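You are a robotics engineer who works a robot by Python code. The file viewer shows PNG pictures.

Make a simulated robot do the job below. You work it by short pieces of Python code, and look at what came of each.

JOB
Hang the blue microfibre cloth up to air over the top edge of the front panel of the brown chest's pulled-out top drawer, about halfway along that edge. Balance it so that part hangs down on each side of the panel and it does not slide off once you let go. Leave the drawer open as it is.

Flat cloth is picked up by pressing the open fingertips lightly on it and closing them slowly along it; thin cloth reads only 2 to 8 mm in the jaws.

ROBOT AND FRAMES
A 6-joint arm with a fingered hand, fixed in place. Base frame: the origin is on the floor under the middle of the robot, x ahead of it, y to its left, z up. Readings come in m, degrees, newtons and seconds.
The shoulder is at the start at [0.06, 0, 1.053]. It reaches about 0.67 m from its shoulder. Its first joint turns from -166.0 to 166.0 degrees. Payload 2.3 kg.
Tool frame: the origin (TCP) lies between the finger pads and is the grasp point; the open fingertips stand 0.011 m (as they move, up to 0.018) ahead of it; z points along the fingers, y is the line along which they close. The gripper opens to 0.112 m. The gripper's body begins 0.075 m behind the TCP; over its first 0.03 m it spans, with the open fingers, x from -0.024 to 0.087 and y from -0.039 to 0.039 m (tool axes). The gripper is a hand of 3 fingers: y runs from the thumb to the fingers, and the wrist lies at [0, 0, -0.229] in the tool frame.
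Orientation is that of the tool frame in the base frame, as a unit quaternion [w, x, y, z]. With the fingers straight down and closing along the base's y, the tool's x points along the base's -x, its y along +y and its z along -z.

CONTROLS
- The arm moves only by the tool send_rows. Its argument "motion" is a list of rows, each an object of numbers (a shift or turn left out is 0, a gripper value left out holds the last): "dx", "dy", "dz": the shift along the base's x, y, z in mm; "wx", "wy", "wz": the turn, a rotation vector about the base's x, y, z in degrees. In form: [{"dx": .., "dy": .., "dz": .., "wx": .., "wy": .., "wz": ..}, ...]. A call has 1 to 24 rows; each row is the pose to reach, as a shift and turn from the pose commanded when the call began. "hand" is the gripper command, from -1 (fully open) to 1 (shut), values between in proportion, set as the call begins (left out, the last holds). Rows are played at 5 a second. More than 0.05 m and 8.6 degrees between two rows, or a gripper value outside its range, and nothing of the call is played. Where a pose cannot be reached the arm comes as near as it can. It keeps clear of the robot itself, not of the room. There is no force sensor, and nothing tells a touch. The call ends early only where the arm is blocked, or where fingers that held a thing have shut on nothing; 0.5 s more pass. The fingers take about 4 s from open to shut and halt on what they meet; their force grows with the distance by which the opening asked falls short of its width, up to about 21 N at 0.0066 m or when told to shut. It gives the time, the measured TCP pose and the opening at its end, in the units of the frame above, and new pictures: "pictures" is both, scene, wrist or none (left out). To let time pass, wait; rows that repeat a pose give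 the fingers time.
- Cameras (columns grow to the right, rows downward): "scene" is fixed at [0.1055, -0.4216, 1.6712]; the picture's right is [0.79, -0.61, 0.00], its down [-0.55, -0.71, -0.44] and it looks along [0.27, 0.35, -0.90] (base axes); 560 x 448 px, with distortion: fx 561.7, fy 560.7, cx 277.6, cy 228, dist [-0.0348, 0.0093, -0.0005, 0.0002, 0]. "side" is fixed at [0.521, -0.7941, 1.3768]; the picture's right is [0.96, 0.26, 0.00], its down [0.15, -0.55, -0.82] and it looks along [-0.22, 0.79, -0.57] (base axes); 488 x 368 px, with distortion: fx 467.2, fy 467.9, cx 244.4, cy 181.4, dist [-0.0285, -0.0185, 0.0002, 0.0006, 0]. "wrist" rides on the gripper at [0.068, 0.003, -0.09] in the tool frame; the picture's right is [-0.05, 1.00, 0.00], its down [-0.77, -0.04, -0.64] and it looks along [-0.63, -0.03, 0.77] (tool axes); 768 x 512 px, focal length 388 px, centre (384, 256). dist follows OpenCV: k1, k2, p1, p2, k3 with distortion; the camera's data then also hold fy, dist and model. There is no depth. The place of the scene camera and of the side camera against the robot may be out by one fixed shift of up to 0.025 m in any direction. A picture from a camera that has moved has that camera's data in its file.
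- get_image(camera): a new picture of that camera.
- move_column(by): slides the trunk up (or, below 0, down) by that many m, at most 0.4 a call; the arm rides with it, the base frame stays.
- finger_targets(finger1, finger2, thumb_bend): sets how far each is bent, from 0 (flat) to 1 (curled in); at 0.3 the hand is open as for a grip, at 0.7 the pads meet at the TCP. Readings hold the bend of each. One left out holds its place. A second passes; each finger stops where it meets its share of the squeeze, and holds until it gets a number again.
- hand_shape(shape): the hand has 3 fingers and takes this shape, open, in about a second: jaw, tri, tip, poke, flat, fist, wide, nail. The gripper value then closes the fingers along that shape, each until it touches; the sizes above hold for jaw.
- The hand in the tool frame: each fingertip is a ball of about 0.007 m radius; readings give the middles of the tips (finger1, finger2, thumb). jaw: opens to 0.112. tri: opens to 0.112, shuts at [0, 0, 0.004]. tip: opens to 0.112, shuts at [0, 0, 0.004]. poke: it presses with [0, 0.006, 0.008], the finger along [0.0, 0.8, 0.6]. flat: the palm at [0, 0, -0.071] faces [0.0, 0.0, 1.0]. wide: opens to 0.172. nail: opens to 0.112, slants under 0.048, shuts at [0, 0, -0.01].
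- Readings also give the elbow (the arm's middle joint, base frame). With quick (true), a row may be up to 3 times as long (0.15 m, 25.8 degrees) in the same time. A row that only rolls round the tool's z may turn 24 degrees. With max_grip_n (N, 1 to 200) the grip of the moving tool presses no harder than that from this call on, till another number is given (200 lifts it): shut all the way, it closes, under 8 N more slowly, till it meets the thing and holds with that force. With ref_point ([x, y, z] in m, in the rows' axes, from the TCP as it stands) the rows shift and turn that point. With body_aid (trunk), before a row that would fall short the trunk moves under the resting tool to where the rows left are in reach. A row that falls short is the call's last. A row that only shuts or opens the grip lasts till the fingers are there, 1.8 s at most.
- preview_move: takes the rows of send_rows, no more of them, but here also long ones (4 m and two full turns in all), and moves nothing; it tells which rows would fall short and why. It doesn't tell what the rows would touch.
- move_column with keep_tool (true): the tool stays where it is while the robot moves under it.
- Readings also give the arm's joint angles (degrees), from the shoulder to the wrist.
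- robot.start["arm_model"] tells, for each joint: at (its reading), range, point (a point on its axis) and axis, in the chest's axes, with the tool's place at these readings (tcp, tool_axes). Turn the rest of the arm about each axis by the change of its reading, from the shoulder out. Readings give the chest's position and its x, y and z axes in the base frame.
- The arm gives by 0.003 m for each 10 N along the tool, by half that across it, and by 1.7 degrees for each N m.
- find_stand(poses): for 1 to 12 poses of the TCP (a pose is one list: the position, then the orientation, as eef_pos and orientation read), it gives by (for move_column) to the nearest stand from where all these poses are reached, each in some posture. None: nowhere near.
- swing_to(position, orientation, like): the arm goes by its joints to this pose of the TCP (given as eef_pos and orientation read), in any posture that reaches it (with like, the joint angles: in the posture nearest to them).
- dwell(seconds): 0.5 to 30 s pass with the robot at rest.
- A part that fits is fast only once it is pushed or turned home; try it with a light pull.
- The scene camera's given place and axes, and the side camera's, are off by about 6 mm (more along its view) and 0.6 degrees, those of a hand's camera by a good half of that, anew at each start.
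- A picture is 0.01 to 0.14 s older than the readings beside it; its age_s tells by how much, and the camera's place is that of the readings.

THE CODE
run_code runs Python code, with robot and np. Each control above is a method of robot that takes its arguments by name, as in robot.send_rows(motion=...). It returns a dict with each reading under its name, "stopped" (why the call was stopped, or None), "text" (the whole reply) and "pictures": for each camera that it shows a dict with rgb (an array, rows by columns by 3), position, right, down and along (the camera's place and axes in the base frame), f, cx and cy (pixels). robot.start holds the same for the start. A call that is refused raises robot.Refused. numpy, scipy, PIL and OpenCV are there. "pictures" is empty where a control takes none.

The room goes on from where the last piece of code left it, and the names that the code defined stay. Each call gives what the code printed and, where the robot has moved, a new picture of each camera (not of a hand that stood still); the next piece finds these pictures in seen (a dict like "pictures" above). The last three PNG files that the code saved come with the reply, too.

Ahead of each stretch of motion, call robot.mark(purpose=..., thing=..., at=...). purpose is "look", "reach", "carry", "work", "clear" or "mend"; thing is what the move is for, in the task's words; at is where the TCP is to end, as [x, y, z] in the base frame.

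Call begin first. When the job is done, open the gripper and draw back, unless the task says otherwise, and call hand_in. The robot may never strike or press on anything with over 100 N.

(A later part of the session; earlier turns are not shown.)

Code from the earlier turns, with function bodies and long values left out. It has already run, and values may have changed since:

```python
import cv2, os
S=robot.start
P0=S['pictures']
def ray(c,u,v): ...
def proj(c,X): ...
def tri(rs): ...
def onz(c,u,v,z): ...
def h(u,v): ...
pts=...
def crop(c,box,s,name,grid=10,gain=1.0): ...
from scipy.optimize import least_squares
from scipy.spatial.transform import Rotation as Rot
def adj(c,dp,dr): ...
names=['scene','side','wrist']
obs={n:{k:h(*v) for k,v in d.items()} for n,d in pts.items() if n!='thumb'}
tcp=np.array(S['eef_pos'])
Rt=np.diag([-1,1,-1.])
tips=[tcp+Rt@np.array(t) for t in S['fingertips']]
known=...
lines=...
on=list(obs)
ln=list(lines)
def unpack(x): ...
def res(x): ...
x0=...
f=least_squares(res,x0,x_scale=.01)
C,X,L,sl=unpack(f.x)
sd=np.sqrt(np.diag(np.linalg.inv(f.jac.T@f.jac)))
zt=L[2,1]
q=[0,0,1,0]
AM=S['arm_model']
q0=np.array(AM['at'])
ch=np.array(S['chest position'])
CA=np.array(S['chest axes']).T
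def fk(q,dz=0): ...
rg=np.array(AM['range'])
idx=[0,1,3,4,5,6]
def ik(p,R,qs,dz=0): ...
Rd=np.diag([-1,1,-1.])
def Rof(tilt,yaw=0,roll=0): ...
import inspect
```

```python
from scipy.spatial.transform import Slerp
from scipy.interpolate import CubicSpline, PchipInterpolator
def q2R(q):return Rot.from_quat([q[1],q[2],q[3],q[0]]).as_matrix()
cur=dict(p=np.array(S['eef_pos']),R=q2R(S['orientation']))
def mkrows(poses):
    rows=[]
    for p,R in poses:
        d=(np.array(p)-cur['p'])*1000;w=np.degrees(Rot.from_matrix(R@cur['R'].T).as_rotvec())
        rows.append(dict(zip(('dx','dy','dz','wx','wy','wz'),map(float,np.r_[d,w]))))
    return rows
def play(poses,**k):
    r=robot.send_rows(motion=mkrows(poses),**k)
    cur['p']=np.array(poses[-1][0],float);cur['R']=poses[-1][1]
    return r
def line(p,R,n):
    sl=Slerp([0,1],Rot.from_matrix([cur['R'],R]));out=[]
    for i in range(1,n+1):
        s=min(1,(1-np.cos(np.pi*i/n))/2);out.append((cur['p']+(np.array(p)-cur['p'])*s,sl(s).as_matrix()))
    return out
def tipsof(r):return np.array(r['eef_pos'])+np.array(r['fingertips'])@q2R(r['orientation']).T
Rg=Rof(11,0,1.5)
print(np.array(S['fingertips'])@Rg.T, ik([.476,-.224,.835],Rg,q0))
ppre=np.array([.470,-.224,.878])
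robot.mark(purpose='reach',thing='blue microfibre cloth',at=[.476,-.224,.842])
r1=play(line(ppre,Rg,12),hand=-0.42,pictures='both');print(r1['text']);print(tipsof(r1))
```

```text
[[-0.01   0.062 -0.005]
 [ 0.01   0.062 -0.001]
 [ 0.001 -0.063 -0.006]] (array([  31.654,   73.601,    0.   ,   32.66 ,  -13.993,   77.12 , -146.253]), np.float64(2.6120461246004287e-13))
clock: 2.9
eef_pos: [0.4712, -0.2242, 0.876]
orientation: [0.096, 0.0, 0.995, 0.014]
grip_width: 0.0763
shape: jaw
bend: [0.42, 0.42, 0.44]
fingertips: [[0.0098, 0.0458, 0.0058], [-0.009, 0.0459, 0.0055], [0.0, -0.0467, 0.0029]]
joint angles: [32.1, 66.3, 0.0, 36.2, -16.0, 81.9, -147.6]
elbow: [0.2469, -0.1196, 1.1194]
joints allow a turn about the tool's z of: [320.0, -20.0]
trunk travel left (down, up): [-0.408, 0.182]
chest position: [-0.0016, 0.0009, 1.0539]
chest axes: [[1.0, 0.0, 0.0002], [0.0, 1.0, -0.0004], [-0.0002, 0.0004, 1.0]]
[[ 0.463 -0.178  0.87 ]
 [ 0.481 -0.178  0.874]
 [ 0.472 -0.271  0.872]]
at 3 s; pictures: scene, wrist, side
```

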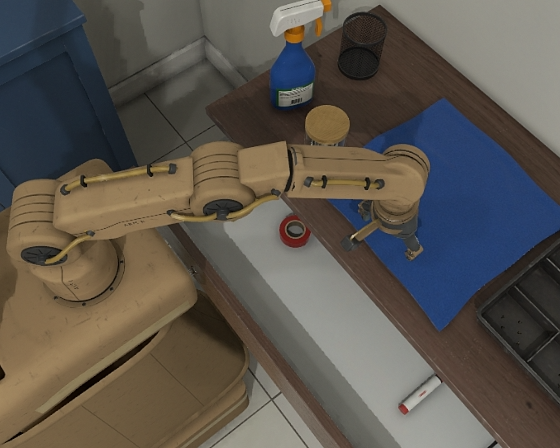

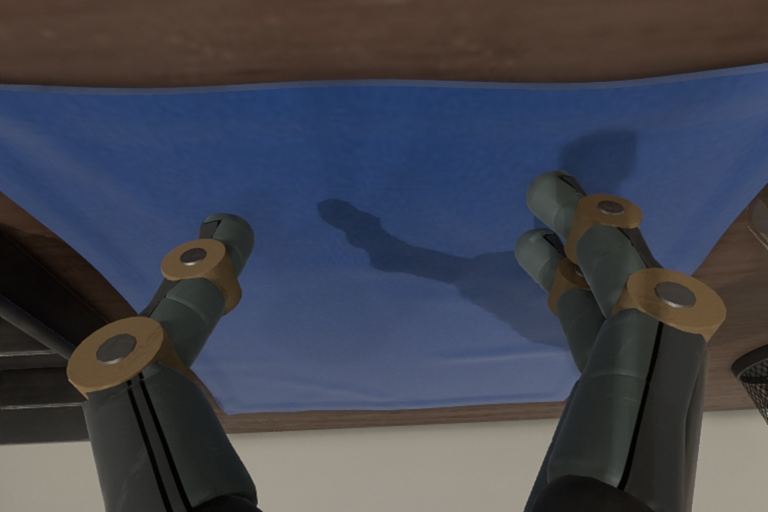

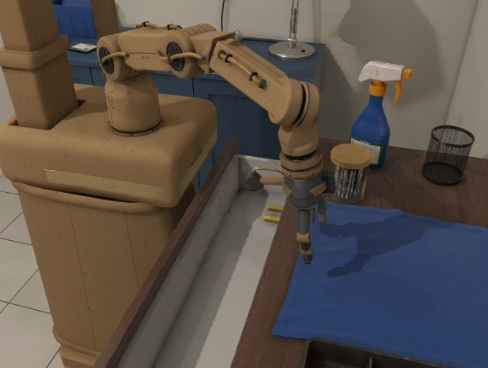

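```python
P1=seen
w0=P0['wrist'];w1=P1['wrist']
print(w1['position'],w1['along'])
def bluemask(rgb):
    a=cv2.GaussianBlur(rgb.astype(float),(0,0),1.0);return (a[...,2]-a[...,0])/(a.sum(2)+1)
def edge(c,us,v0,v1):
    m=bluemask(c['rgb']);out=[]
    for u in us:
        col=m[v0:v1,u];th=(col[:3].mean()+col[-3:].mean())/2
        i=np.where((col[:-1]-th)*(col[1:]-th)<=0)[0][0];out.append((u,v0+i+(th-col[i])/(col[i+1]-col[i])))
    return out
e0=edge(w0,range(270,565,10),238,268);e1=edge(w1,range(10,760,20),50,110)
f0=edge(w0,range(315,515,10),405,425);f1=edge(w1,range(240,555,15),395,420)
R1=q2R(r1['orientation']);R0=q2R(S['orientation'])
def wadj(c,R):
    M=R@R0.T;return adj(c,M@f.x[15:18],M@f.x[18:21])
for nm,a,b in(('raw',w0,w1),('adj',C['wrist'],wadj(w1,R1))):
  for z in(.815,.82,.825,.83,.835):
    o=[]
    for ea,eb in((e0,e1),(f0,f1)):
        A=np.array([onz(a,*uv,z) for uv in ea]);B=np.array([onz(b,*uv,z) for uv in eb])
        d=B[:,0]-np.interp(B[:,1],A[:,1],A[:,0]);o+=[B[len(B)//2,0],d.mean()*1000,d.std()*1000]
    print(nm,z,np.array(o))
tp=tipsof(r1)
print(proj(C['side'],tp),proj(C['scene'],tp),proj(w1,tp),proj(wadj(w1,R1),tp))
crop(P1['side'],(260,180,380,290),8,'a.png',gain=1.5)
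crop(P1['scene'],(330,180,450,290),8,'b.png',gain=1.5)
crop(w1,(130,120,680,320),3,'c.png',gain=1.6,grid=20)
```

```text
[ 0.387 -0.224  0.952] [ 0.77  -0.012 -0.638]
raw 0.815 [ 0.453 -3.197  0.297  0.807  6.874  0.588]
raw 0.82 [ 0.451 -1.647  0.331  0.791  1.097  0.501]
raw 0.825 [ 0.448 -0.093  0.382  0.776 -4.682  0.438]
raw 0.83 [  0.446   1.466   0.441   0.761 -10.46    0.411]
raw 0.835 [  0.443   3.028   0.507   0.745 -16.257   0.436]
adj 0.815 [ 0.456 -2.04   0.243  0.807  7.843  0.604]
adj 0.82 [ 0.453 -0.493  0.275  0.792  2.107  0.533]
adj 0.825 [ 0.451  1.058  0.33   0.776 -3.632  0.485]
adj 0.83 [ 0.448  2.614  0.393  0.761 -9.369  0.469]
adj 0.835 [  0.446   4.172   0.462   0.746 -15.124   0.497]
[[311.555 220.837]
 [322.888 220.888]
 [308.758 259.092]] [[366.424 216.488]
 [375.334 209.157]
 [410.929 254.718]] [[546.511 195.913]
 [534.067 248.541]
 [232.022 241.384]] [[550.03  189.247]
 [537.009 243.652]
 [228.755 235.823]]
at 3 s; pictures: a.png, b.png, c.png
```

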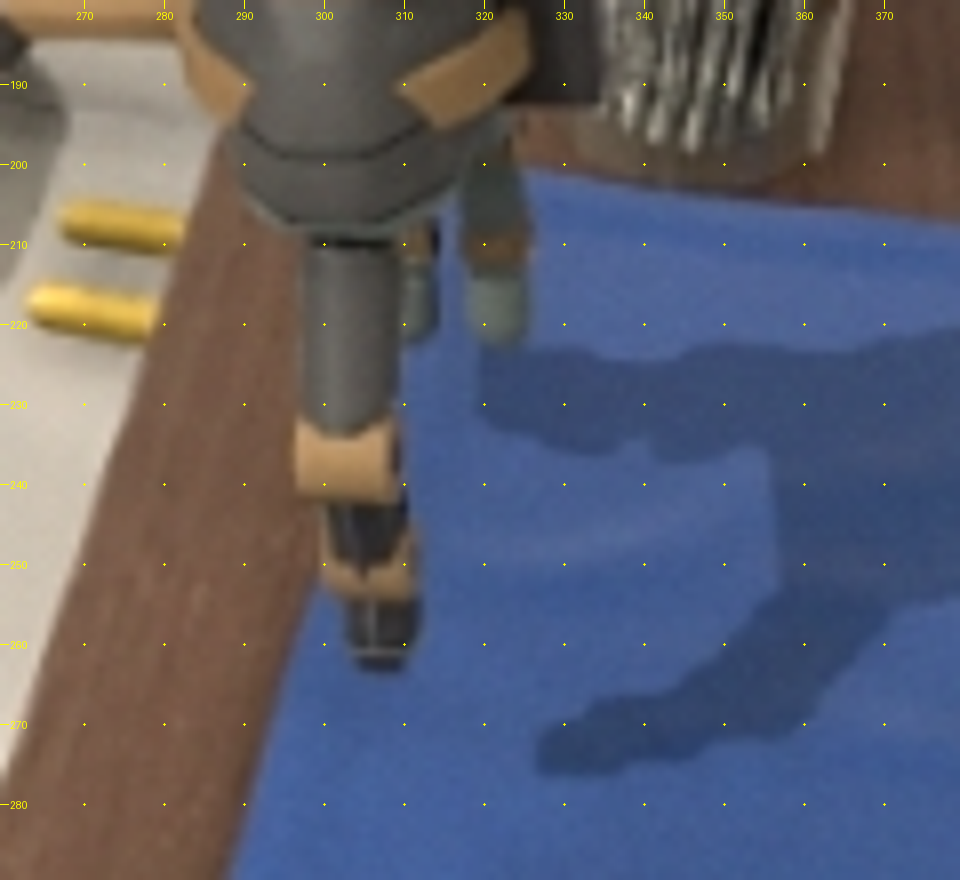

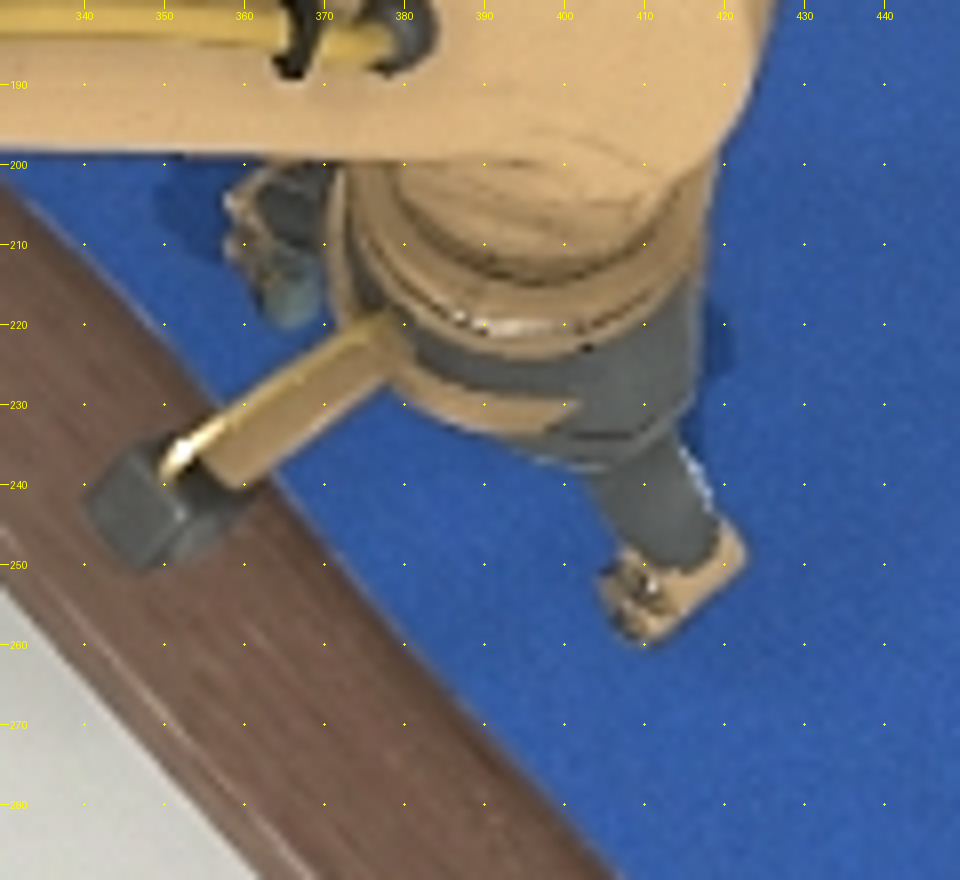

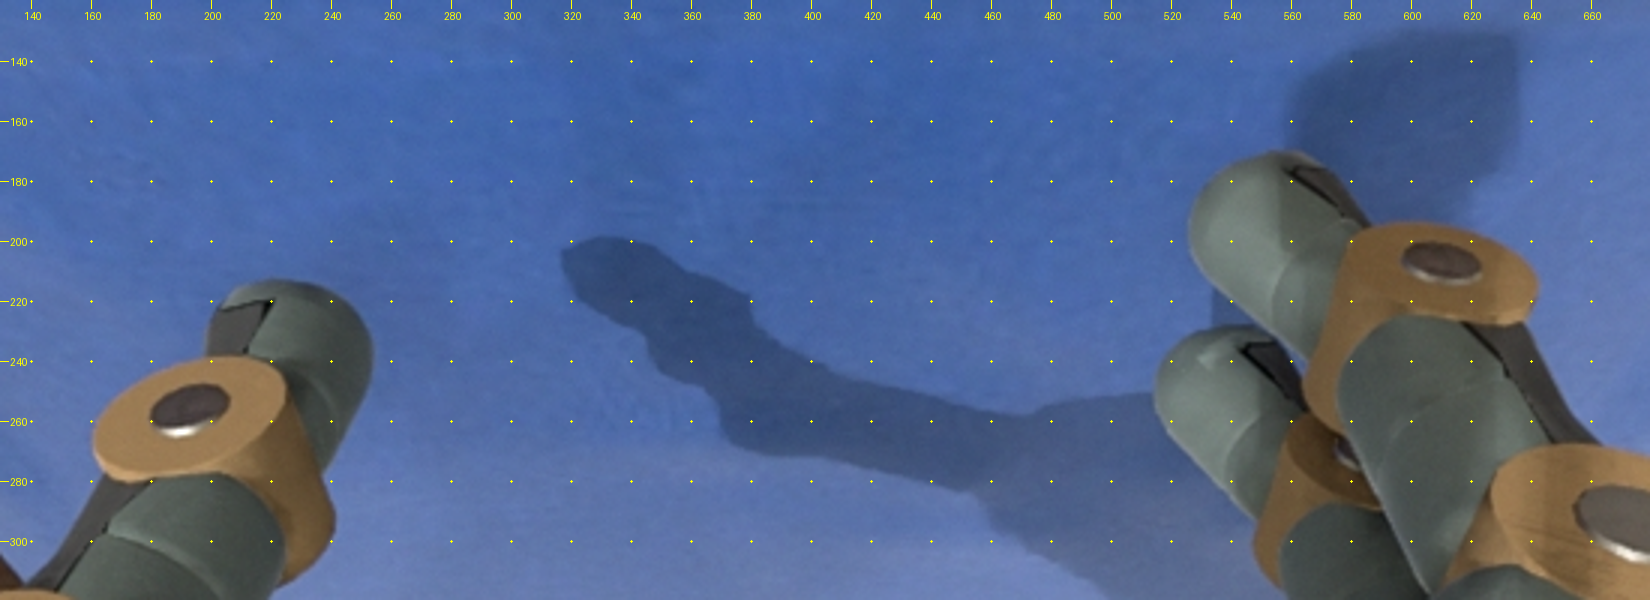

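```python
Rg=Rof(11,0,2.3)
robot.mark(purpose='reach',thing='blue microfibre cloth',at=[.475,-.224,.835])
r2=play(line([.475,-.224,.8355],Rg,7),pictures='both');print(r2['text']);np.set_printoptions(precision=4);print(tipsof(r2))
print(fk(np.array(r2['joint angles']))[0],fk(np.array(r1['joint angles']))[0])
```

```text
clock: 4.5
eef_pos: [0.4751, -0.2252, 0.8363]
orientation: [0.094, -0.003, 0.995, 0.019]
grip_width: 0.0763
shape: jaw
bend: [0.42, 0.42, 0.44]
fingertips: [[0.0098, 0.0458, 0.0058], [-0.009, 0.0459, 0.0055], [0.0, -0.0467, 0.0029]]
joint angles: [32.1, 74.8, 0.0, 29.9, -14.5, 79.9, -147.9]
elbow: [0.2542, -0.1207, 1.0827]
joints allow a turn about the tool's z of: [320.0, -20.0]
trunk travel left (down, up): [-0.408, 0.182]
chest position: [-0.0017, 0.0009, 1.054]
chest axes: [[1.0, 0.0, 0.0003], [0.0, 1.0, -0.0004], [-0.0003, 0.0004, 1.0]]
[[ 0.4661 -0.1792  0.8305]
 [ 0.4845 -0.1791  0.8343]
 [ 0.4761 -0.2718  0.8317]]
[ 0.4745 -0.2247  0.8359] [ 0.4697 -0.2247  0.8775]
at 5 s; pictures: scene, wrist, side
```

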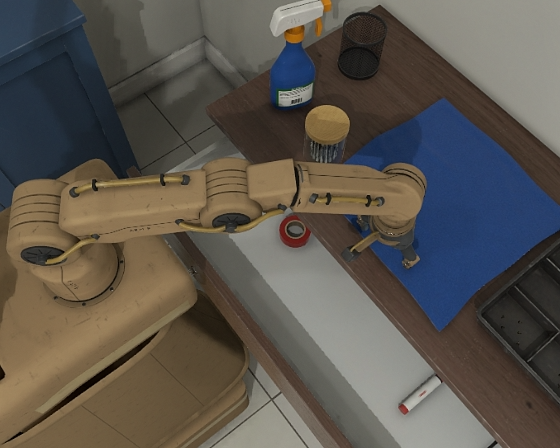

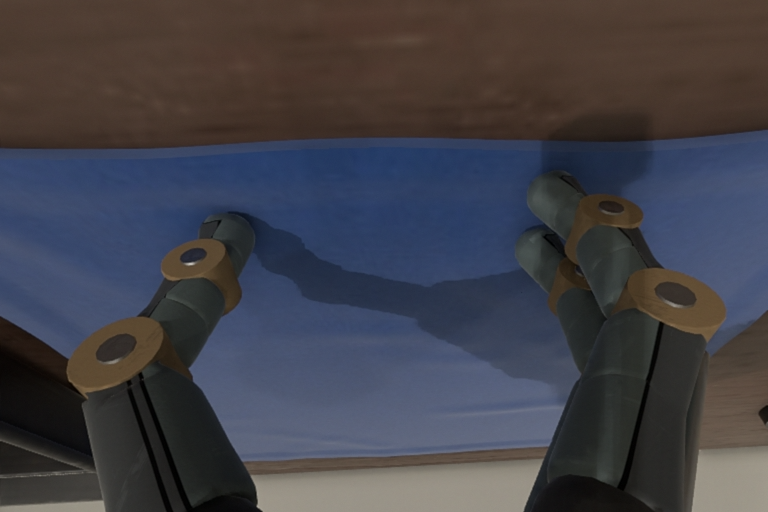

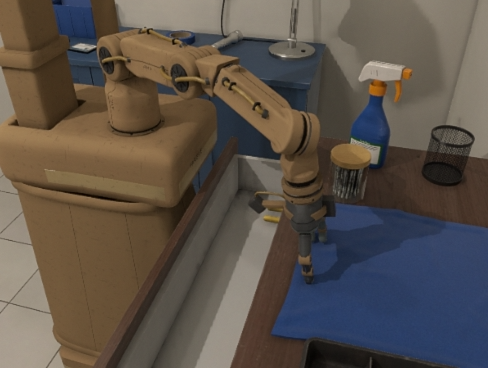

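```python
P2=seen;w2=P2['wrist'];R2=q2R(r2['orientation'])
crop(w2,(170,170,340,300),6,'a.png',gain=1.8,grid=10)
e2=edge(w2,range(10,760,20),115,175)
for z in(.81,.815,.82,.825,.83):
    A=np.array([onz(w1,*uv,z) for uv in e1]);B=np.array([onz(w2,*uv,z) for uv in e2])
    d=B[:,0]-np.interp(B[:,1],A[:,1],A[:,0]);print(z,d.mean()*1000,d.std()*1000)
def ortho(c,z,xr,yr,s=.0005):
    xs=np.arange(*xr,s);ys=np.arange(*yr,s);XX,YY=np.meshgrid(xs,ys,indexing='ij')
    uv=proj(c,np.c_[XX.ravel(),YY.ravel(),np.full(XX.size,z)]).reshape(*XX.shape,2).astype(np.float32)
    return cv2.remap(c['rgb'],uv[...,0],uv[...,1],cv2.INTER_LINEAR)
def hp(a):
    a=a.astype(float).mean(2);return cv2.GaussianBlur(a,(0,0),1)-cv2.GaussianBlur(a,(0,0),6)
for z in np.arange(.808,.832,.002):
    a=hp(ortho(w1,z,(.418,.444),(-.30,-.15)));b=hp(ortho(w2,z,(.418,.444),(-.30,-.15)))
    m=cv2.matchTemplate(a.astype(np.float32),b[7:-7,7:-7].astype(np.float32),cv2.TM_CCOEFF_NORMED)
    print(round(z,3),m.max(),np.array(np.unravel_index(m.argmax(),m.shape))-7)
print(onz(w1,331,210,.823),tp[2])
```

```text
0.81 2.612234596046887 0.27925014715491603
0.815 1.7236623678769878 0.23349002157058632
0.82 0.8371670566634661 0.20232180824335347
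0.825 -0.04710698968295252 0.19208142997172065
0.83 -0.928382202486511 0.20119366787209178
0.808 -0.02365338 [-7  7]
0.81 -0.022187395 [-7  7]
0.812 -0.020433923 [-7  7]
0.814 -0.016480535 [-7  7]
0.816 -0.01010796 [-7  7]
0.818 -0.0031698765 [-7  7]
0.82 0.005031125 [-7  7]
0.822 0.016402146 [-7  7]
0.824 0.022318888 [-7  7]
0.826 0.01668934 [-7  7]
0.828 0.019080143 [-6  7]
0.83 0.05136632 [-5  7]
[ 0.5071 -0.2487  0.823 ] [ 0.4719 -0.2708  0.8719]
at 5 s; pictures: a.png
```

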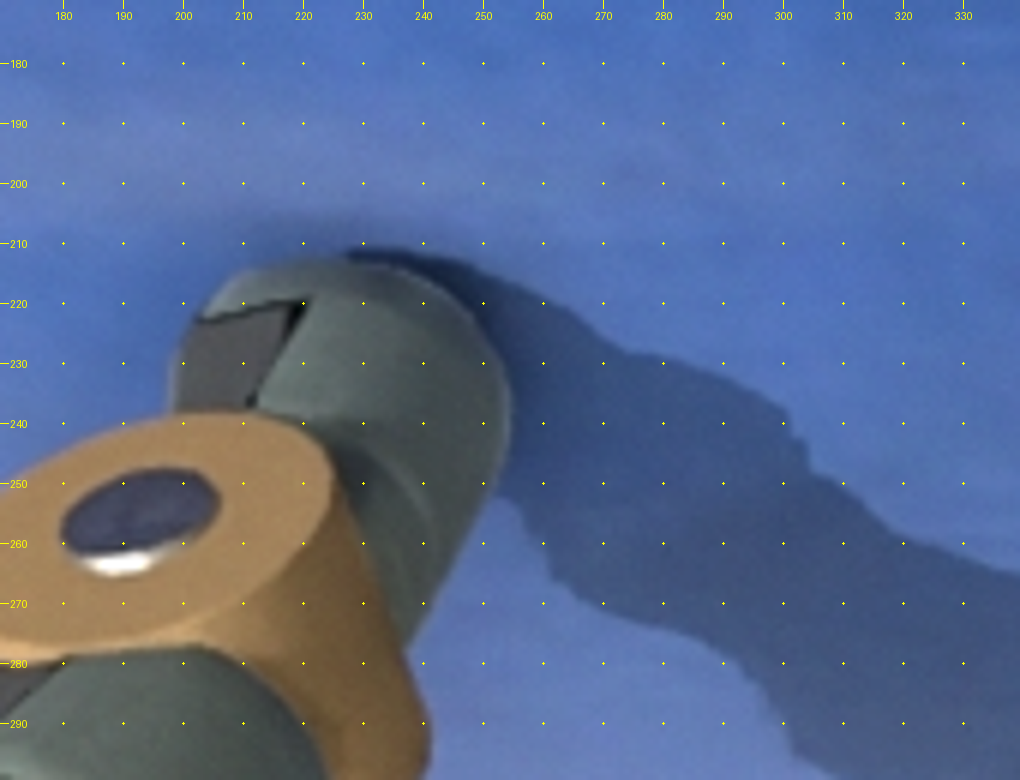

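```python
pg=np.array([.475,-.224,.834])
robot.mark(purpose='reach',thing='blue microfibre cloth',at=list(pg))
r3=play([(pg,Rg)]*14,hand=1,pictures='both');print(r3['text']);print(tipsof(r3))
```

```text
clock: 7.8
eef_pos: [0.4753, -0.2247, 0.8364]
orientation: [0.095, -0.003, 0.995, 0.019]
grip_width: 0.0133
shape: jaw
bend: [0.62, 0.69, 0.64]
fingertips: [[0.0102, 0.0172, 0.0036], [-0.0101, 0.0067, 0.0052], [0.0002, -0.0177, 0.0041]]
joint angles: [32.1, 74.9, 0.0, 29.7, -14.4, 79.9, -147.8]
elbow: [0.2542, -0.1207, 1.0827]
joints allow a turn about the tool's z of: [320.0, -20.0]
trunk travel left (down, up): [-0.408, 0.182]
chest position: [-0.0022, 0.0013, 1.054]
chest axes: [[1.0, 0.0, 0.0008], [0.0, 1.0, -0.0008], [-0.0008, 0.0008, 1.0]]
[[ 0.4658 -0.2074  0.8316]
 [ 0.4861 -0.2178  0.8335]
 [ 0.476  -0.2422  0.8317]]
at 8 s; pictures: scene, wrist, side
```

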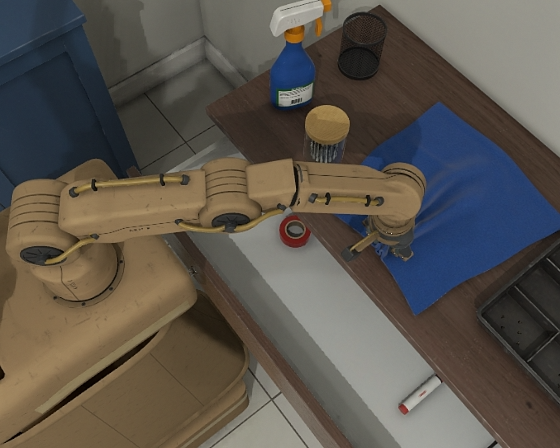

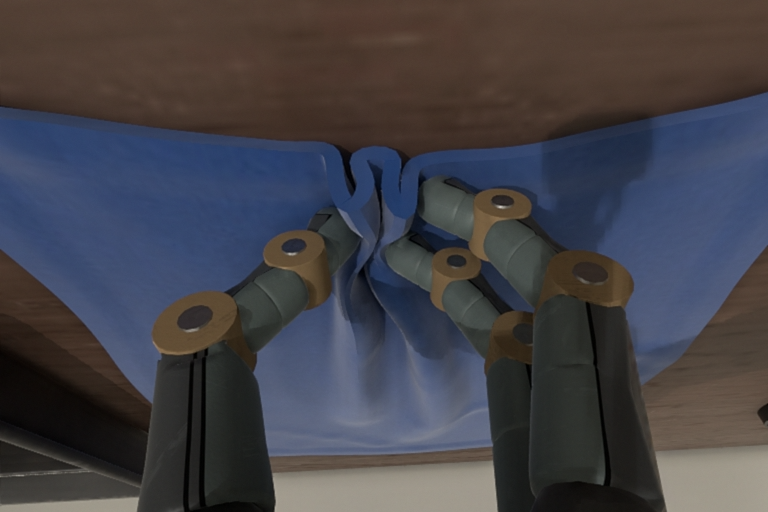

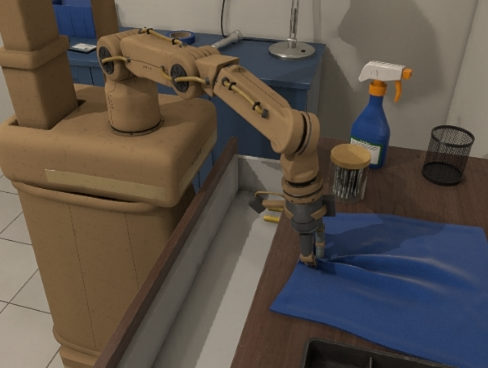

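```python
def curve(ctrl,R,n):
    Pc=np.array([cur['p']]+[np.array(c,float) for c in ctrl]);ts=np.linspace(0,1,400)
    from scipy.special import comb
    k=len(Pc)-1;B=sum(comb(k,i)*np.outer(ts**i*(1-ts)**(k-i),Pc[i]) for i in range(k+1))
    Ls=np.r_[0,np.cumsum(np.linalg.norm(np.diff(B,axis=0),axis=1))];Ls/=Ls[-1]
    sl=Slerp([0,1],Rot.from_matrix([cur['R'],R]));out=[]
    for i in range(1,n+1):
        s=min(1,(1-np.cos(np.pi*i/n))/2);out.append((np.array([np.interp(s,Ls,B[:,j]) for j in range(3)]),sl(s).as_matrix()))
    return out
def chk(poses,q):
    q=np.array(q,float)
    for p,R in poses:
        q,e=ik(p,R,q);print(p,np.round(q,0),round(e,2))
ps=curve([[.465,-.225,.90],[.385,-.238,.935]],Rof(11,0,0),10);chk(ps,r3['joint angles'])
robot.mark(purpose='carry',thing='blue microfibre cloth',at=[.385,-.238,.935])
r4=play(ps,pictures='both');print(r4['text'])
```

```text
[ 0.4744 -0.2241  0.8374] [  32.   74.    0.   32.  -14.   78. -147.] 0.0
[ 0.4722 -0.2243  0.8473] [  32.   71.    0.   35.  -14.   78. -147.] 0.0
[ 0.467  -0.2251  0.8621] [  33.   66.    0.   40.  -14.   77. -147.] 0.0
[ 0.4574 -0.2265  0.8795] [  33.   61.    0.   47.  -13.   76. -148.] 0.0
[ 0.4436 -0.2286  0.8964] [  34.   55.    0.   54.  -13.   74. -148.] 0.0
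[ 0.4272 -0.2312  0.9108] [  36.   49.    0.   61.  -12.   72. -149.] 0.0
[ 0.4109 -0.2338  0.9218] [  37.   44.    0.   67.  -11.   71. -151.] 0.0
[ 0.3972 -0.236   0.9293] [  39.   41.    0.   72.  -11.   69. -152.] 0.0
[ 0.3882 -0.2375  0.9336] [  40.   39.    0.   75.  -11.   69. -153.] 0.0
[ 0.385 -0.238  0.935] [  40.   38.    0.   76.  -11.   69. -153.] 0.0
clock: 10.7
eef_pos: [0.384, -0.2373, 0.9366]
orientation: [0.094, 0.0, 0.996, -0.001]
grip_width: 0.0023
shape: jaw
bend: [0.71, 0.72, 0.65]
fingertips: [[0.0102, 0.0024, 0.0055], [-0.0103, 0.0019, 0.0033], [0.0003, -0.0151, 0.0028]]
joint angles: [40.1, 37.6, 0.0, 75.8, -10.9, 68.8, -152.7]
elbow: [0.1851, -0.1041, 1.2153]
joints allow a turn about the tool's z of: [320.0, -20.0]
trunk travel left (down, up): [-0.408, 0.182]
chest position: [-0.0018, 0.0009, 1.0539]
chest axes: [[1.0, 0.0, 0.0004], [0.0, 1.0, -0.0004], [-0.0004, 0.0004, 1.0]]
at 11 s; pictures: scene, wrist, side
```

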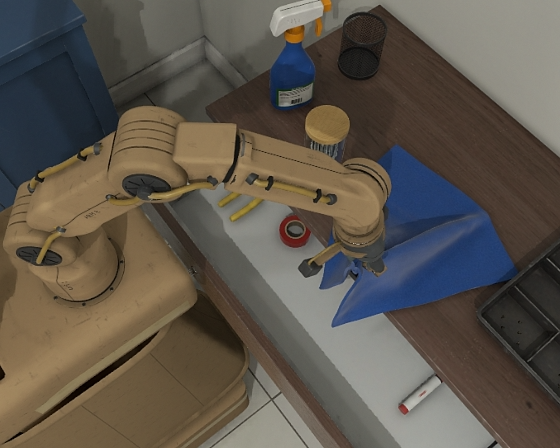

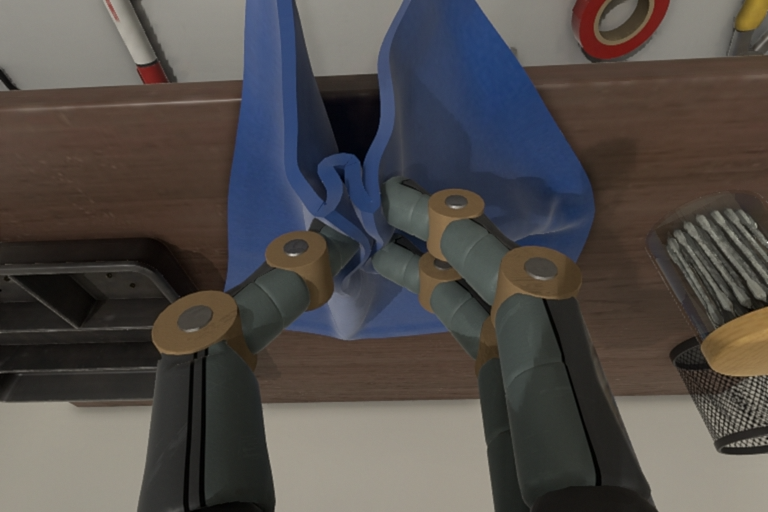

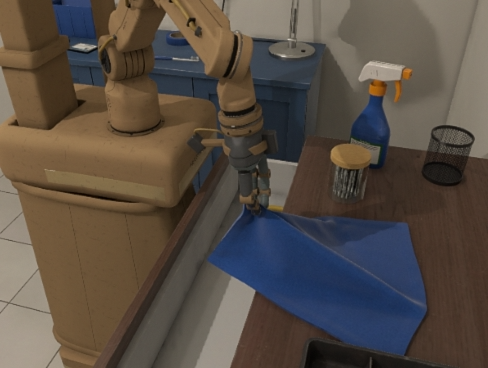

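```python
print('NR',tri([ray(C['scene'],332,326),ray(C['side'],208,260)]))
print('FL',tri([ray(C['scene'],397,145),ray(C['side'],409,223)]))
print('FR',tri([ray(C['scene'],513,280),ray(C['side'],405,354)]))
print('Fm',tri([ray(C['scene'],488,214),ray(C['side'],427,306)]))
print('jar',onz(C['side'],345,202,.8225), onz(seen['wrist'],648,240,.8225),onz(seen['wrist'],594,210,.826))
Rb=Rof(0,-6,0)
ps=curve([[.30,-.252,.965],[.20,-.255,.955]],Rb,11);chk(ps,r4['joint angles'])
```

```text
NR (array([ 0.3127, -0.276 ,  0.8333]), [0.0006, 0.0006])
FL (array([ 0.6263, -0.0887,  0.8269]), [0.0029, 0.0029])
FR (array([ 0.6029, -0.3892,  0.8387]), [0.0159, 0.0159])
Fm (array([ 0.6459, -0.2883,  0.8377]), [0.0029, 0.0029])
jar [ 0.5118 -0.0474  0.8225] [ 0.5198 -0.0518  0.8225] [ 0.4838 -0.1048  0.826 ]
[ 0.3814 -0.2386  0.9362] [  40.   37.    0.   76.  -11.   69. -153.] 0.0
[ 0.371  -0.2402  0.9397] [  41.   36.    0.   78.  -11.   69. -154.] 0.0
[ 0.3542 -0.2426  0.9444] [  43.   33.    0.   81.  -12.   70. -155.] 0.0
[ 0.3324 -0.2454  0.9494] [  45.   30.    0.   85.  -13.   70. -156.] 0.0
[ 0.3072 -0.2482  0.9537] [  48.   27.    0.   88.  -14.   71. -157.] 0.0
[ 0.2806 -0.2506  0.9564] [  51.   24.    0.   92.  -16.   71. -159.] 0.0
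[ 0.255  -0.2524  0.9575] [  54.   21.    0.   96.  -17.   71. -161.] 0.0
[ 0.2324 -0.2537  0.9572] [  57.   19.    0.   99.  -18.   71. -162.] 0.0
[ 0.2149 -0.2545  0.9563] [  59.   18.    0.  102.  -19.   71. -163.] 0.0
[ 0.2038 -0.2549  0.9554] [  61.   17.    0.  103.  -19.   70. -164.] 0.0
[ 0.2   -0.255  0.955] [  61.   17.    0.  104.  -19.   70. -164.] 0.0
at 11 s; pictures: none, as the robot has not moved
```

```python
Rb=Rof(0,-5,0)
ps=curve([[.30,-.248,.945],[.225,-.25,.955],[.18,-.25,.915]],Rb,13);chk(ps,r4['joint angles'])
print(robot.preview_move(motion=mkrows(ps))['text'])
robot.mark(purpose='carry',thing='blue microfibre cloth',at=[.18,-.25,.915])
r5=play(ps,pictures='both');print(r5['text'])
```

```text
[ 0.382  -0.2384  0.9354] [  40.   37.    0.   76.  -11.   68. -153.] 0.0
[ 0.373  -0.2394  0.9364] [  41.   36.    0.   78.  -11.   68. -153.] 0.0
[ 0.3586 -0.2409  0.9381] [  43.   34.    0.   82.  -11.   68. -154.] 0.0
[ 0.3397 -0.2427  0.9402] [  45.   31.    0.   86.  -11.   67. -155.] 0.0
[ 0.3172 -0.2446  0.9422] [  47.   28.    0.   90.  -12.   67. -157.] 0.0
[ 0.2924 -0.2463  0.9437] [  50.   25.    0.   94.  -13.   67. -158.] 0.0
[ 0.2669 -0.2478  0.9437] [  53.   22.    0.   98.  -13.   66. -160.] 0.0
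[ 0.2421 -0.2488  0.9415] [  56.   20.    0.  102.  -14.   65. -162.] 0.0
[ 0.22   -0.2495  0.9367] [  59.   19.    0.  106.  -15.   63. -163.] 0.0
[ 0.2022 -0.2498  0.9298] [  61.   18.    0.  109.  -15.   61. -164.] 0.0
[ 0.1896 -0.25    0.9225] [  63.   18.    0.  111.  -15.   59. -164.] 0.0
[ 0.1823 -0.25    0.917 ] [  64.   18.    0.  113.  -15.   57. -164.] 0.0
[ 0.18  -0.25   0.915] [  64.   18.    0.  113.  -15.   56. -164.] 0.0
every row is in reach
fingertips at the last pose, as now bent (base frame): [[0.171, -0.246, 0.909], [0.191, -0.25, 0.91], [0.18, -0.265, 0.911]]
clock: 14.1
eef_pos: [0.1799, -0.251, 0.9137]
orientation: [0.001, 0.042, 0.999, 0.002]
grip_width: 0.0025
shape: jaw
bend: [0.71, 0.72, 0.65]
fingertips: [[0.0102, 0.0024, 0.0055], [-0.0103, 0.0019, 0.0033], [0.0003, -0.0151, 0.0028]]
joint angles: [64.4, 18.5, 0.0, 113.0, -14.8, 56.7, -164.9]
elbow: [0.1028, -0.0921, 1.2615]
joints allow a turn about the tool's z of: [330.0, 0.0]
trunk travel left (down, up): [-0.408, 0.182]
chest position: [-0.0023, 0.0009, 1.0539]
chest axes: [[1.0, 0.0, 0.0009], [0.0, 1.0, -0.0004], [-0.0009, 0.0004, 1.0]]
at 14 s; pictures: scene, wrist, side
```

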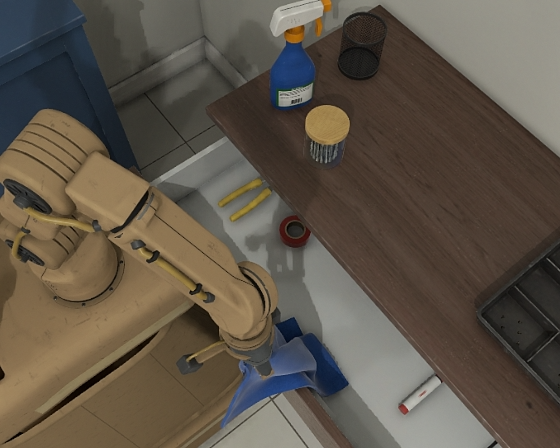

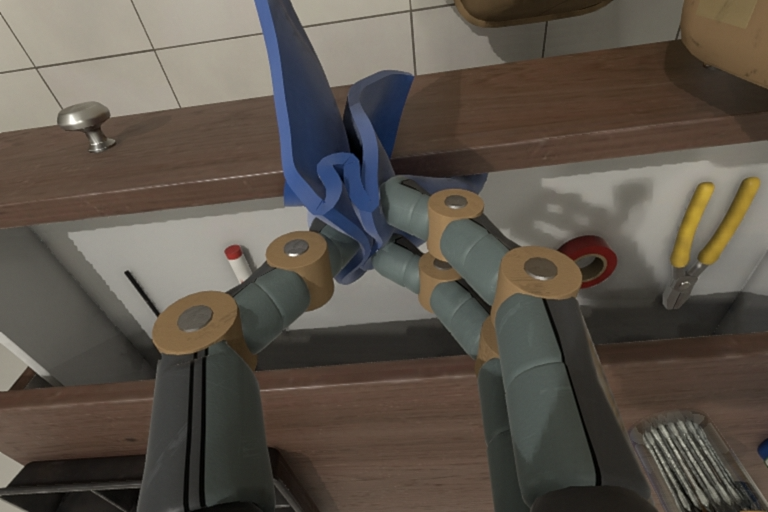

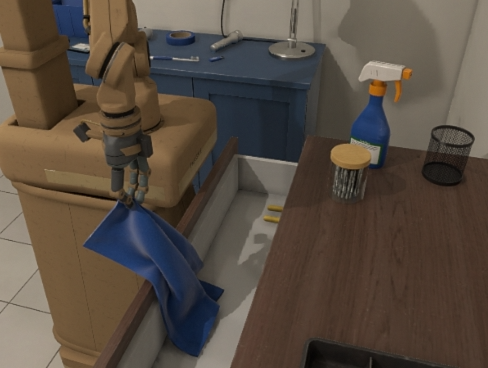

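```python
P5=seen
crop(P5['side'],(70,180,250,368),6,'a.png',gain=1.6)
crop(P5['scene'],(200,300,370,448),6,'b.png',gain=1.6)
crop(P5['wrist'],(220,0,520,300),3,'c.png',gain=1.6,grid=20)
w5=P5['wrist']
print('panel edges',[onz(w5,*uv,.7954) for uv in[(100,198),(100,216),(600,140),(600,160)]])
print('knob',onz(w5,101,145,.72),onz(w5,85,112,.72))
o,r=ray(w5,500,63);print('panel bottom',o+r*(.2134-o[0])/r[0])
o,r=ray(w5,101,145);print('knob base',o+r*(.2134-o[0])/r[0])
```

```text
panel edges [array([ 0.213 , -0.4319,  0.7954]), array([ 0.2254, -0.4398,  0.7954]), array([ 0.2153, -0.1324,  0.7954]), array([ 0.2279, -0.1297,  0.7954])]
knob [ 0.2062 -0.4721  0.72  ] [ 0.1813 -0.4687  0.72  ]
panel bottom [ 0.2134 -0.1486  0.6252]
knob base [ 0.2134 -0.4895  0.6985]
at 14 s; pictures: a.png, b.png, c.png
```

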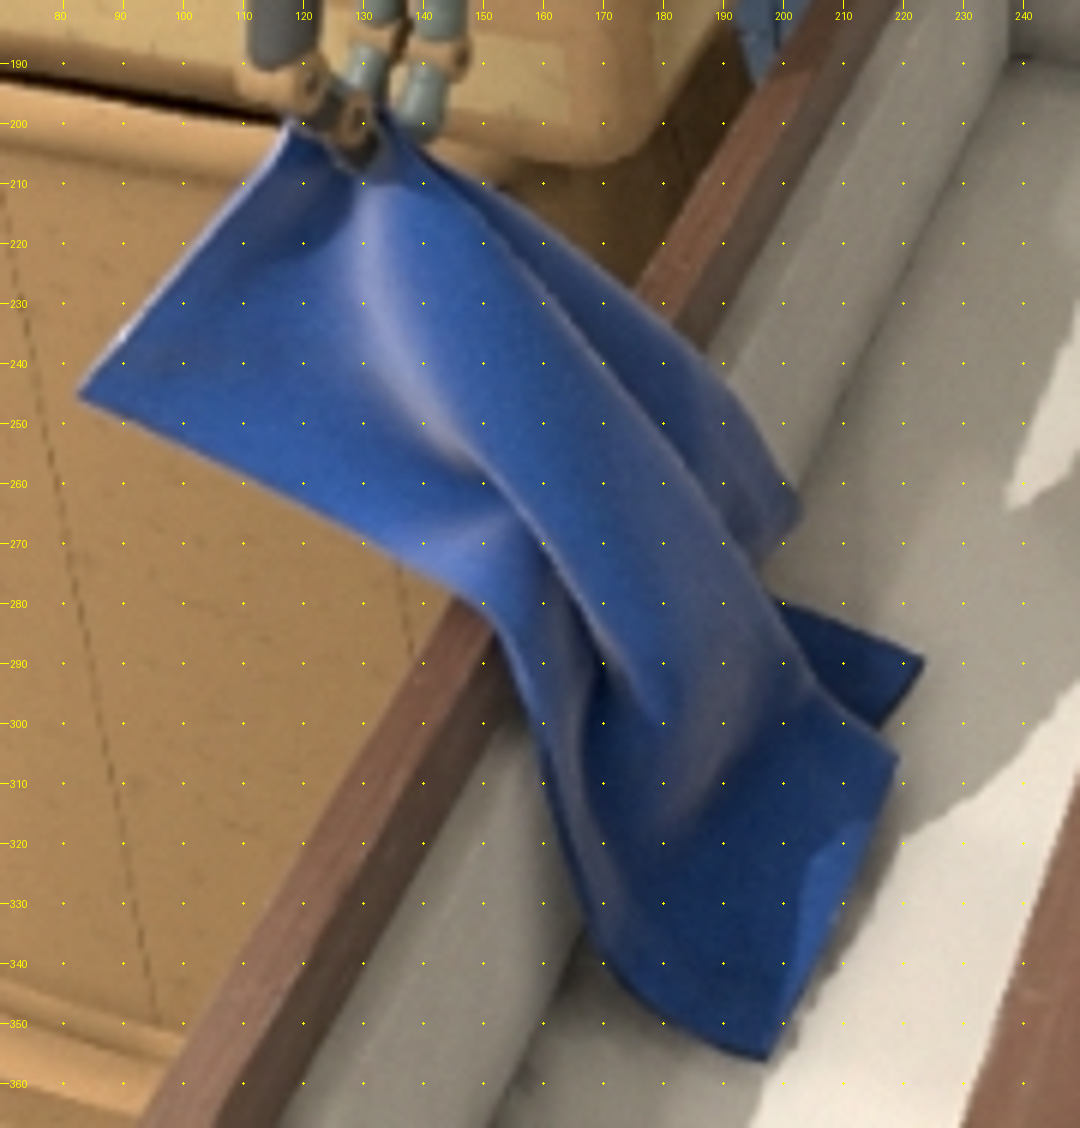

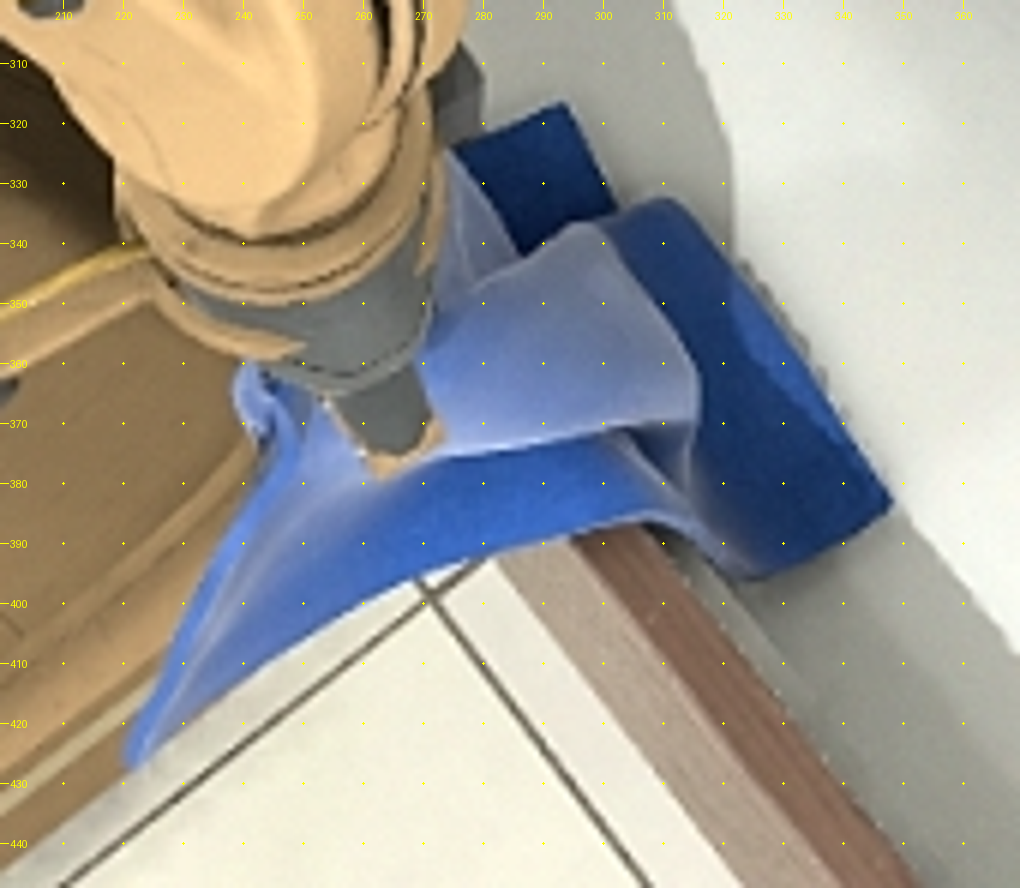

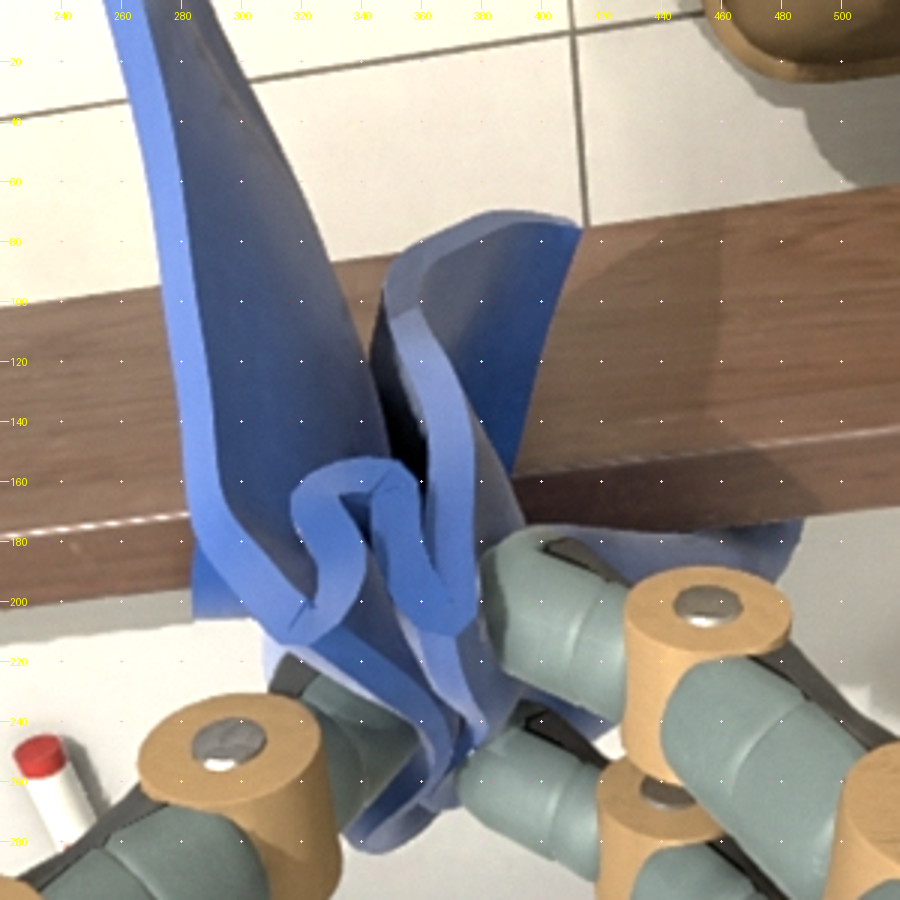

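```python
q5=np.array(r5['joint angles'])
for p in([.10,-.25,.88],[.07,-.25,.82],[.08,-.25,.74],[.11,-.25,.69],[.135,-.25,.67],[.08,-.27,.68],[.07,-.3,.8],[.1,-.33,.95]):
    for t,yw in((0,-10),(0,-18),(10,-25),(-8,-8)):
        q,e=ik(np.array(p),Rof(t,yw),q5);print(p,t,yw,np.round(q),round(e,1))
```

```text
[0.1, -0.25, 0.88] 0 -10 [  81.   19.    0.  124.  -11.   43. -172.] 0.0
[0.1, -0.25, 0.88] 0 -18 [  81.   19.    0.  124.  -11.   43. -164.] 0.0
[0.1, -0.25, 0.88] 10 -25 [  87.   16.    0.  130.    5.   35. -172.] 5.7
[0.1, -0.25, 0.88] -8 -8 [  74.   22.    0.  121.  -24.   48. -160.] 0.0
[0.07, -0.25, 0.82] 0 -10 [  87.   31.    0.  127.   -8.   25. -172.] 1.4
[0.07, -0.25, 0.82] 0 -18 [  87.   31.    0.  127.   -6.   25. -166.] 0.0
[0.07, -0.25, 0.82] 10 -25 [  90.   30.    0.  131.    9.   19. -172.] 16.4
[0.07, -0.25, 0.82] -8 -8 [  80.   33.    0.  124.  -25.   30. -154.] 0.0
[0.08, -0.25, 0.74] 0 -10 [  85.   51.    0.  122.   -2.    8. -167.] 0.0
[0.08, -0.25, 0.74] 0 -18 [  85.   51.    0.  122.   -2.    8. -159.] 0.0
[0.08, -0.25, 0.74] 10 -25 [  87.   50.    0.  123.   17.    7. -172.] 23.6
[0.08, -0.25, 0.74] -8 -8 [  78.   52.    0.  119.  -38.   16. -131.] 0.0
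[0.11, -0.25, 0.69] 0 -10 [  78.   64.    0.  114.   -1.    2. -159.] 0.0
[0.11, -0.25, 0.69] 0 -18 [  78.   64.    0.  114.   -1.    2. -151.] 0.0
[0.11, -0.25, 0.69] 10 -25 [  80.   63.    0.  113.   25.    5. -172.] 26.5
[0.11, -0.25, 0.69] -8 -8 [  72.   65.    0.  110.  -44.   13. -117.] 0.0
[0.135, -0.25, 0.67] 0 -10 [  73.   69.    0.  109.   -1.    2. -154.] 0.0
[0.135, -0.25, 0.67] 0 -18 [  73.   69.    0.  109.   -1.    2. -146.] 0.0
[0.135, -0.25, 0.67] 10 -25 [  80.   69.    0.  116.  -35.  -15. -103.] 0.0
[0.135, -0.25, 0.67] -8 -8 [  67.   70.    0.  104.  -38.   14. -118.] 0.0
[0.08, -0.27, 0.68] 0 -10 [  85.   67.    0.  108.   -2.    6. -167.] 0.0
[0.08, -0.27, 0.68] 0 -18 [  85.   67.    0.  108.   -2.    6. -159.] 0.0
[0.08, -0.27, 0.68] 10 -25 [  87.   67.    0.  107.   18.    6. -172.] 24.9
[0.08, -0.27, 0.68] -8 -8 [  79.   68.    0.  105.  -41.   14. -128.] 0.0
[0.07, -0.3, 0.8] 0 -10 [  87.   42.    0.  111.  -10.   31. -172.] 3.9
[0.07, -0.3, 0.8] 0 -18 [  88.   43.    0.  110.   -8.   32. -168.] 0.0
[0.07, -0.3, 0.8] 10 -25 [  91.   41.    0.  115.    6.   25. -172.] 14.8
[0.07, -0.3, 0.8] -8 -8 [  82.   44.    0.  107.  -24.   37. -161.] 0.0
[0.1, -0.33, 0.95] 0 -10 [  79.   24.    0.   95.  -24.   69. -172.] 19.2
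[0.1, -0.33, 0.95] 0 -18 [  82.   26.    0.   91.  -22.   73. -172.] 6.6
[0.1, -0.33, 0.95] 10 -25 [  87.   22.    0.   98.   -9.   64. -172.] 8.8
[0.1, -0.33, 0.95] -8 -8 [  76.   27.    0.   90.  -32.   76. -172.] 12.0
at 14 s; pictures: none, as the robot has not moved
```

```python
Rc=Rof(-4,-8,0)
ps=curve([[.125,-.25,.895],[.08,-.25,.86],[.07,-.25,.805]],Rc,11);chk(ps,q5)
print(robot.preview_move(motion=mkrows(ps))['text'])
robot.mark(purpose='carry',thing='blue microfibre cloth',at=[.07,-.25,.805])
r6=play(ps,pictures='both');print(r6['text'])
```

```text
[ 0.1769 -0.25    0.9139] [  65.   18.    0.  114.  -15.   56. -164.] 0.0
[ 0.1679 -0.25    0.9103] [  66.   18.    0.  115.  -15.   55. -165.] 0.0
[ 0.1541 -0.25    0.904 ] [  69.   18.    0.  117.  -15.   52. -166.] 0.0
[ 0.1369 -0.25    0.8947] [  72.   19.    0.  120.  -14.   49. -168.] 0.0
[ 0.1186 -0.25    0.8821] [  75.   20.    0.  122.  -14.   45. -169.] 0.0
[ 0.1014 -0.25    0.8664] [  78.   22.    0.  124.  -14.   40. -169.] 0.0
[ 0.0876 -0.25    0.849 ] [  81.   26.    0.  125.  -14.   35. -168.] 0.0
[ 0.0782 -0.25    0.8319] [  83.   29.    0.  126.  -15.   30. -166.] 0.0
[ 0.073  -0.25    0.8176] [  83.   32.    0.  126.  -16.   27. -164.] 0.0
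[ 0.0706 -0.25    0.8082] [  84.   35.    0.  126.  -17.   24. -162.] 0.0
[ 0.07  -0.25   0.805] [  84.   35.    0.  126.  -17.   24. -161.] 0.0
every row is in reach
fingertips at the last pose, as now bent (base frame): [[0.061, -0.246, 0.8], [0.081, -0.251, 0.8], [0.069, -0.265, 0.801]]
clock: 16.6
eef_pos: [0.0708, -0.2515, 0.8048]
orientation: [-0.032, 0.068, 0.997, 0.005]
grip_width: 0.0029
shape: jaw
bend: [0.71, 0.73, 0.65]
fingertips: [[0.0102, 0.0024, 0.0055], [-0.0103, 0.0019, 0.0033], [0.0003, -0.0151, 0.0028]]
joint angles: [84.0, 35.4, 0.0, 124.9, -16.3, 24.3, -162.8]
elbow: [0.0757, -0.156, 1.2244]
joints allow a turn about the tool's z of: [330.0, -10.0]
trunk travel left (down, up): [-0.408, 0.182]
chest position: [-0.0025, 0.0007, 1.0539]
chest axes: [[1.0, 0.0, 0.0011], [0.0, 1.0, -0.0002], [-0.0011, 0.0002, 1.0]]
at 17 s; pictures: scene, wrist, side
```

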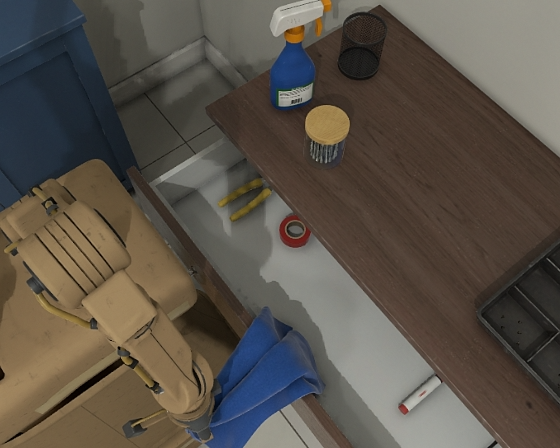

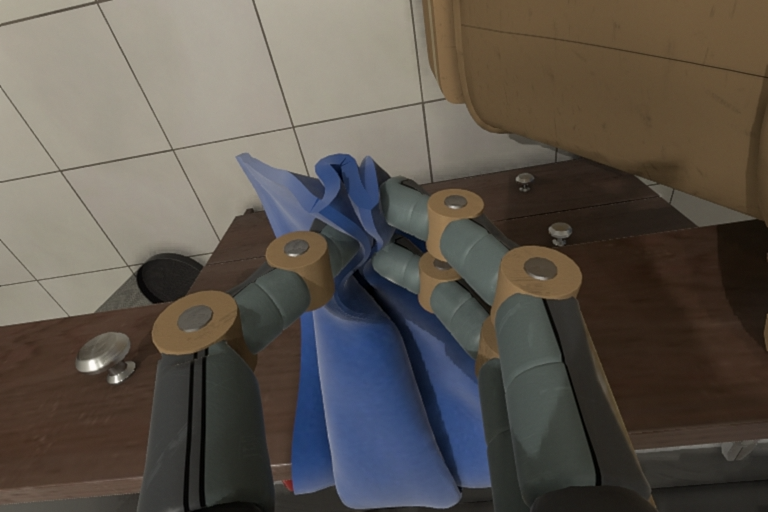

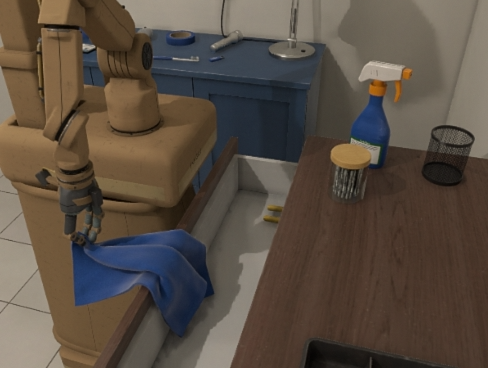

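```python
P6=seen
crop(P6['side'],(50,200,250,368),6,'a.png',gain=1.7)
crop(P6['scene'],(180,290,350,448),6,'b.png',gain=1.6)
print('FR',tri([ray(C['scene'],323,395),ray(C['side'],182,337)]))
print('FL',tri([ray(C['scene'],268,308),ray(C['side'],212,290)]))
print('cross',onz(C['scene'],310,394,.797),onz(C['scene'],252,325,.797),onz(C['side'],145,286,.797),onz(C['side'],180,230,.80))
```

```text
FR (array([ 0.2683, -0.3289,  0.6825]), [0.0093, 0.0093])
FL (array([ 0.2813, -0.1483,  0.6275]), [0.0127, 0.0127])
cross [ 0.2271 -0.3312  0.797 ] [ 0.2218 -0.1913  0.797 ] [ 0.2208 -0.324   0.797 ] [ 0.226  -0.1835  0.8   ]
at 17 s; pictures: a.png, b.png
```

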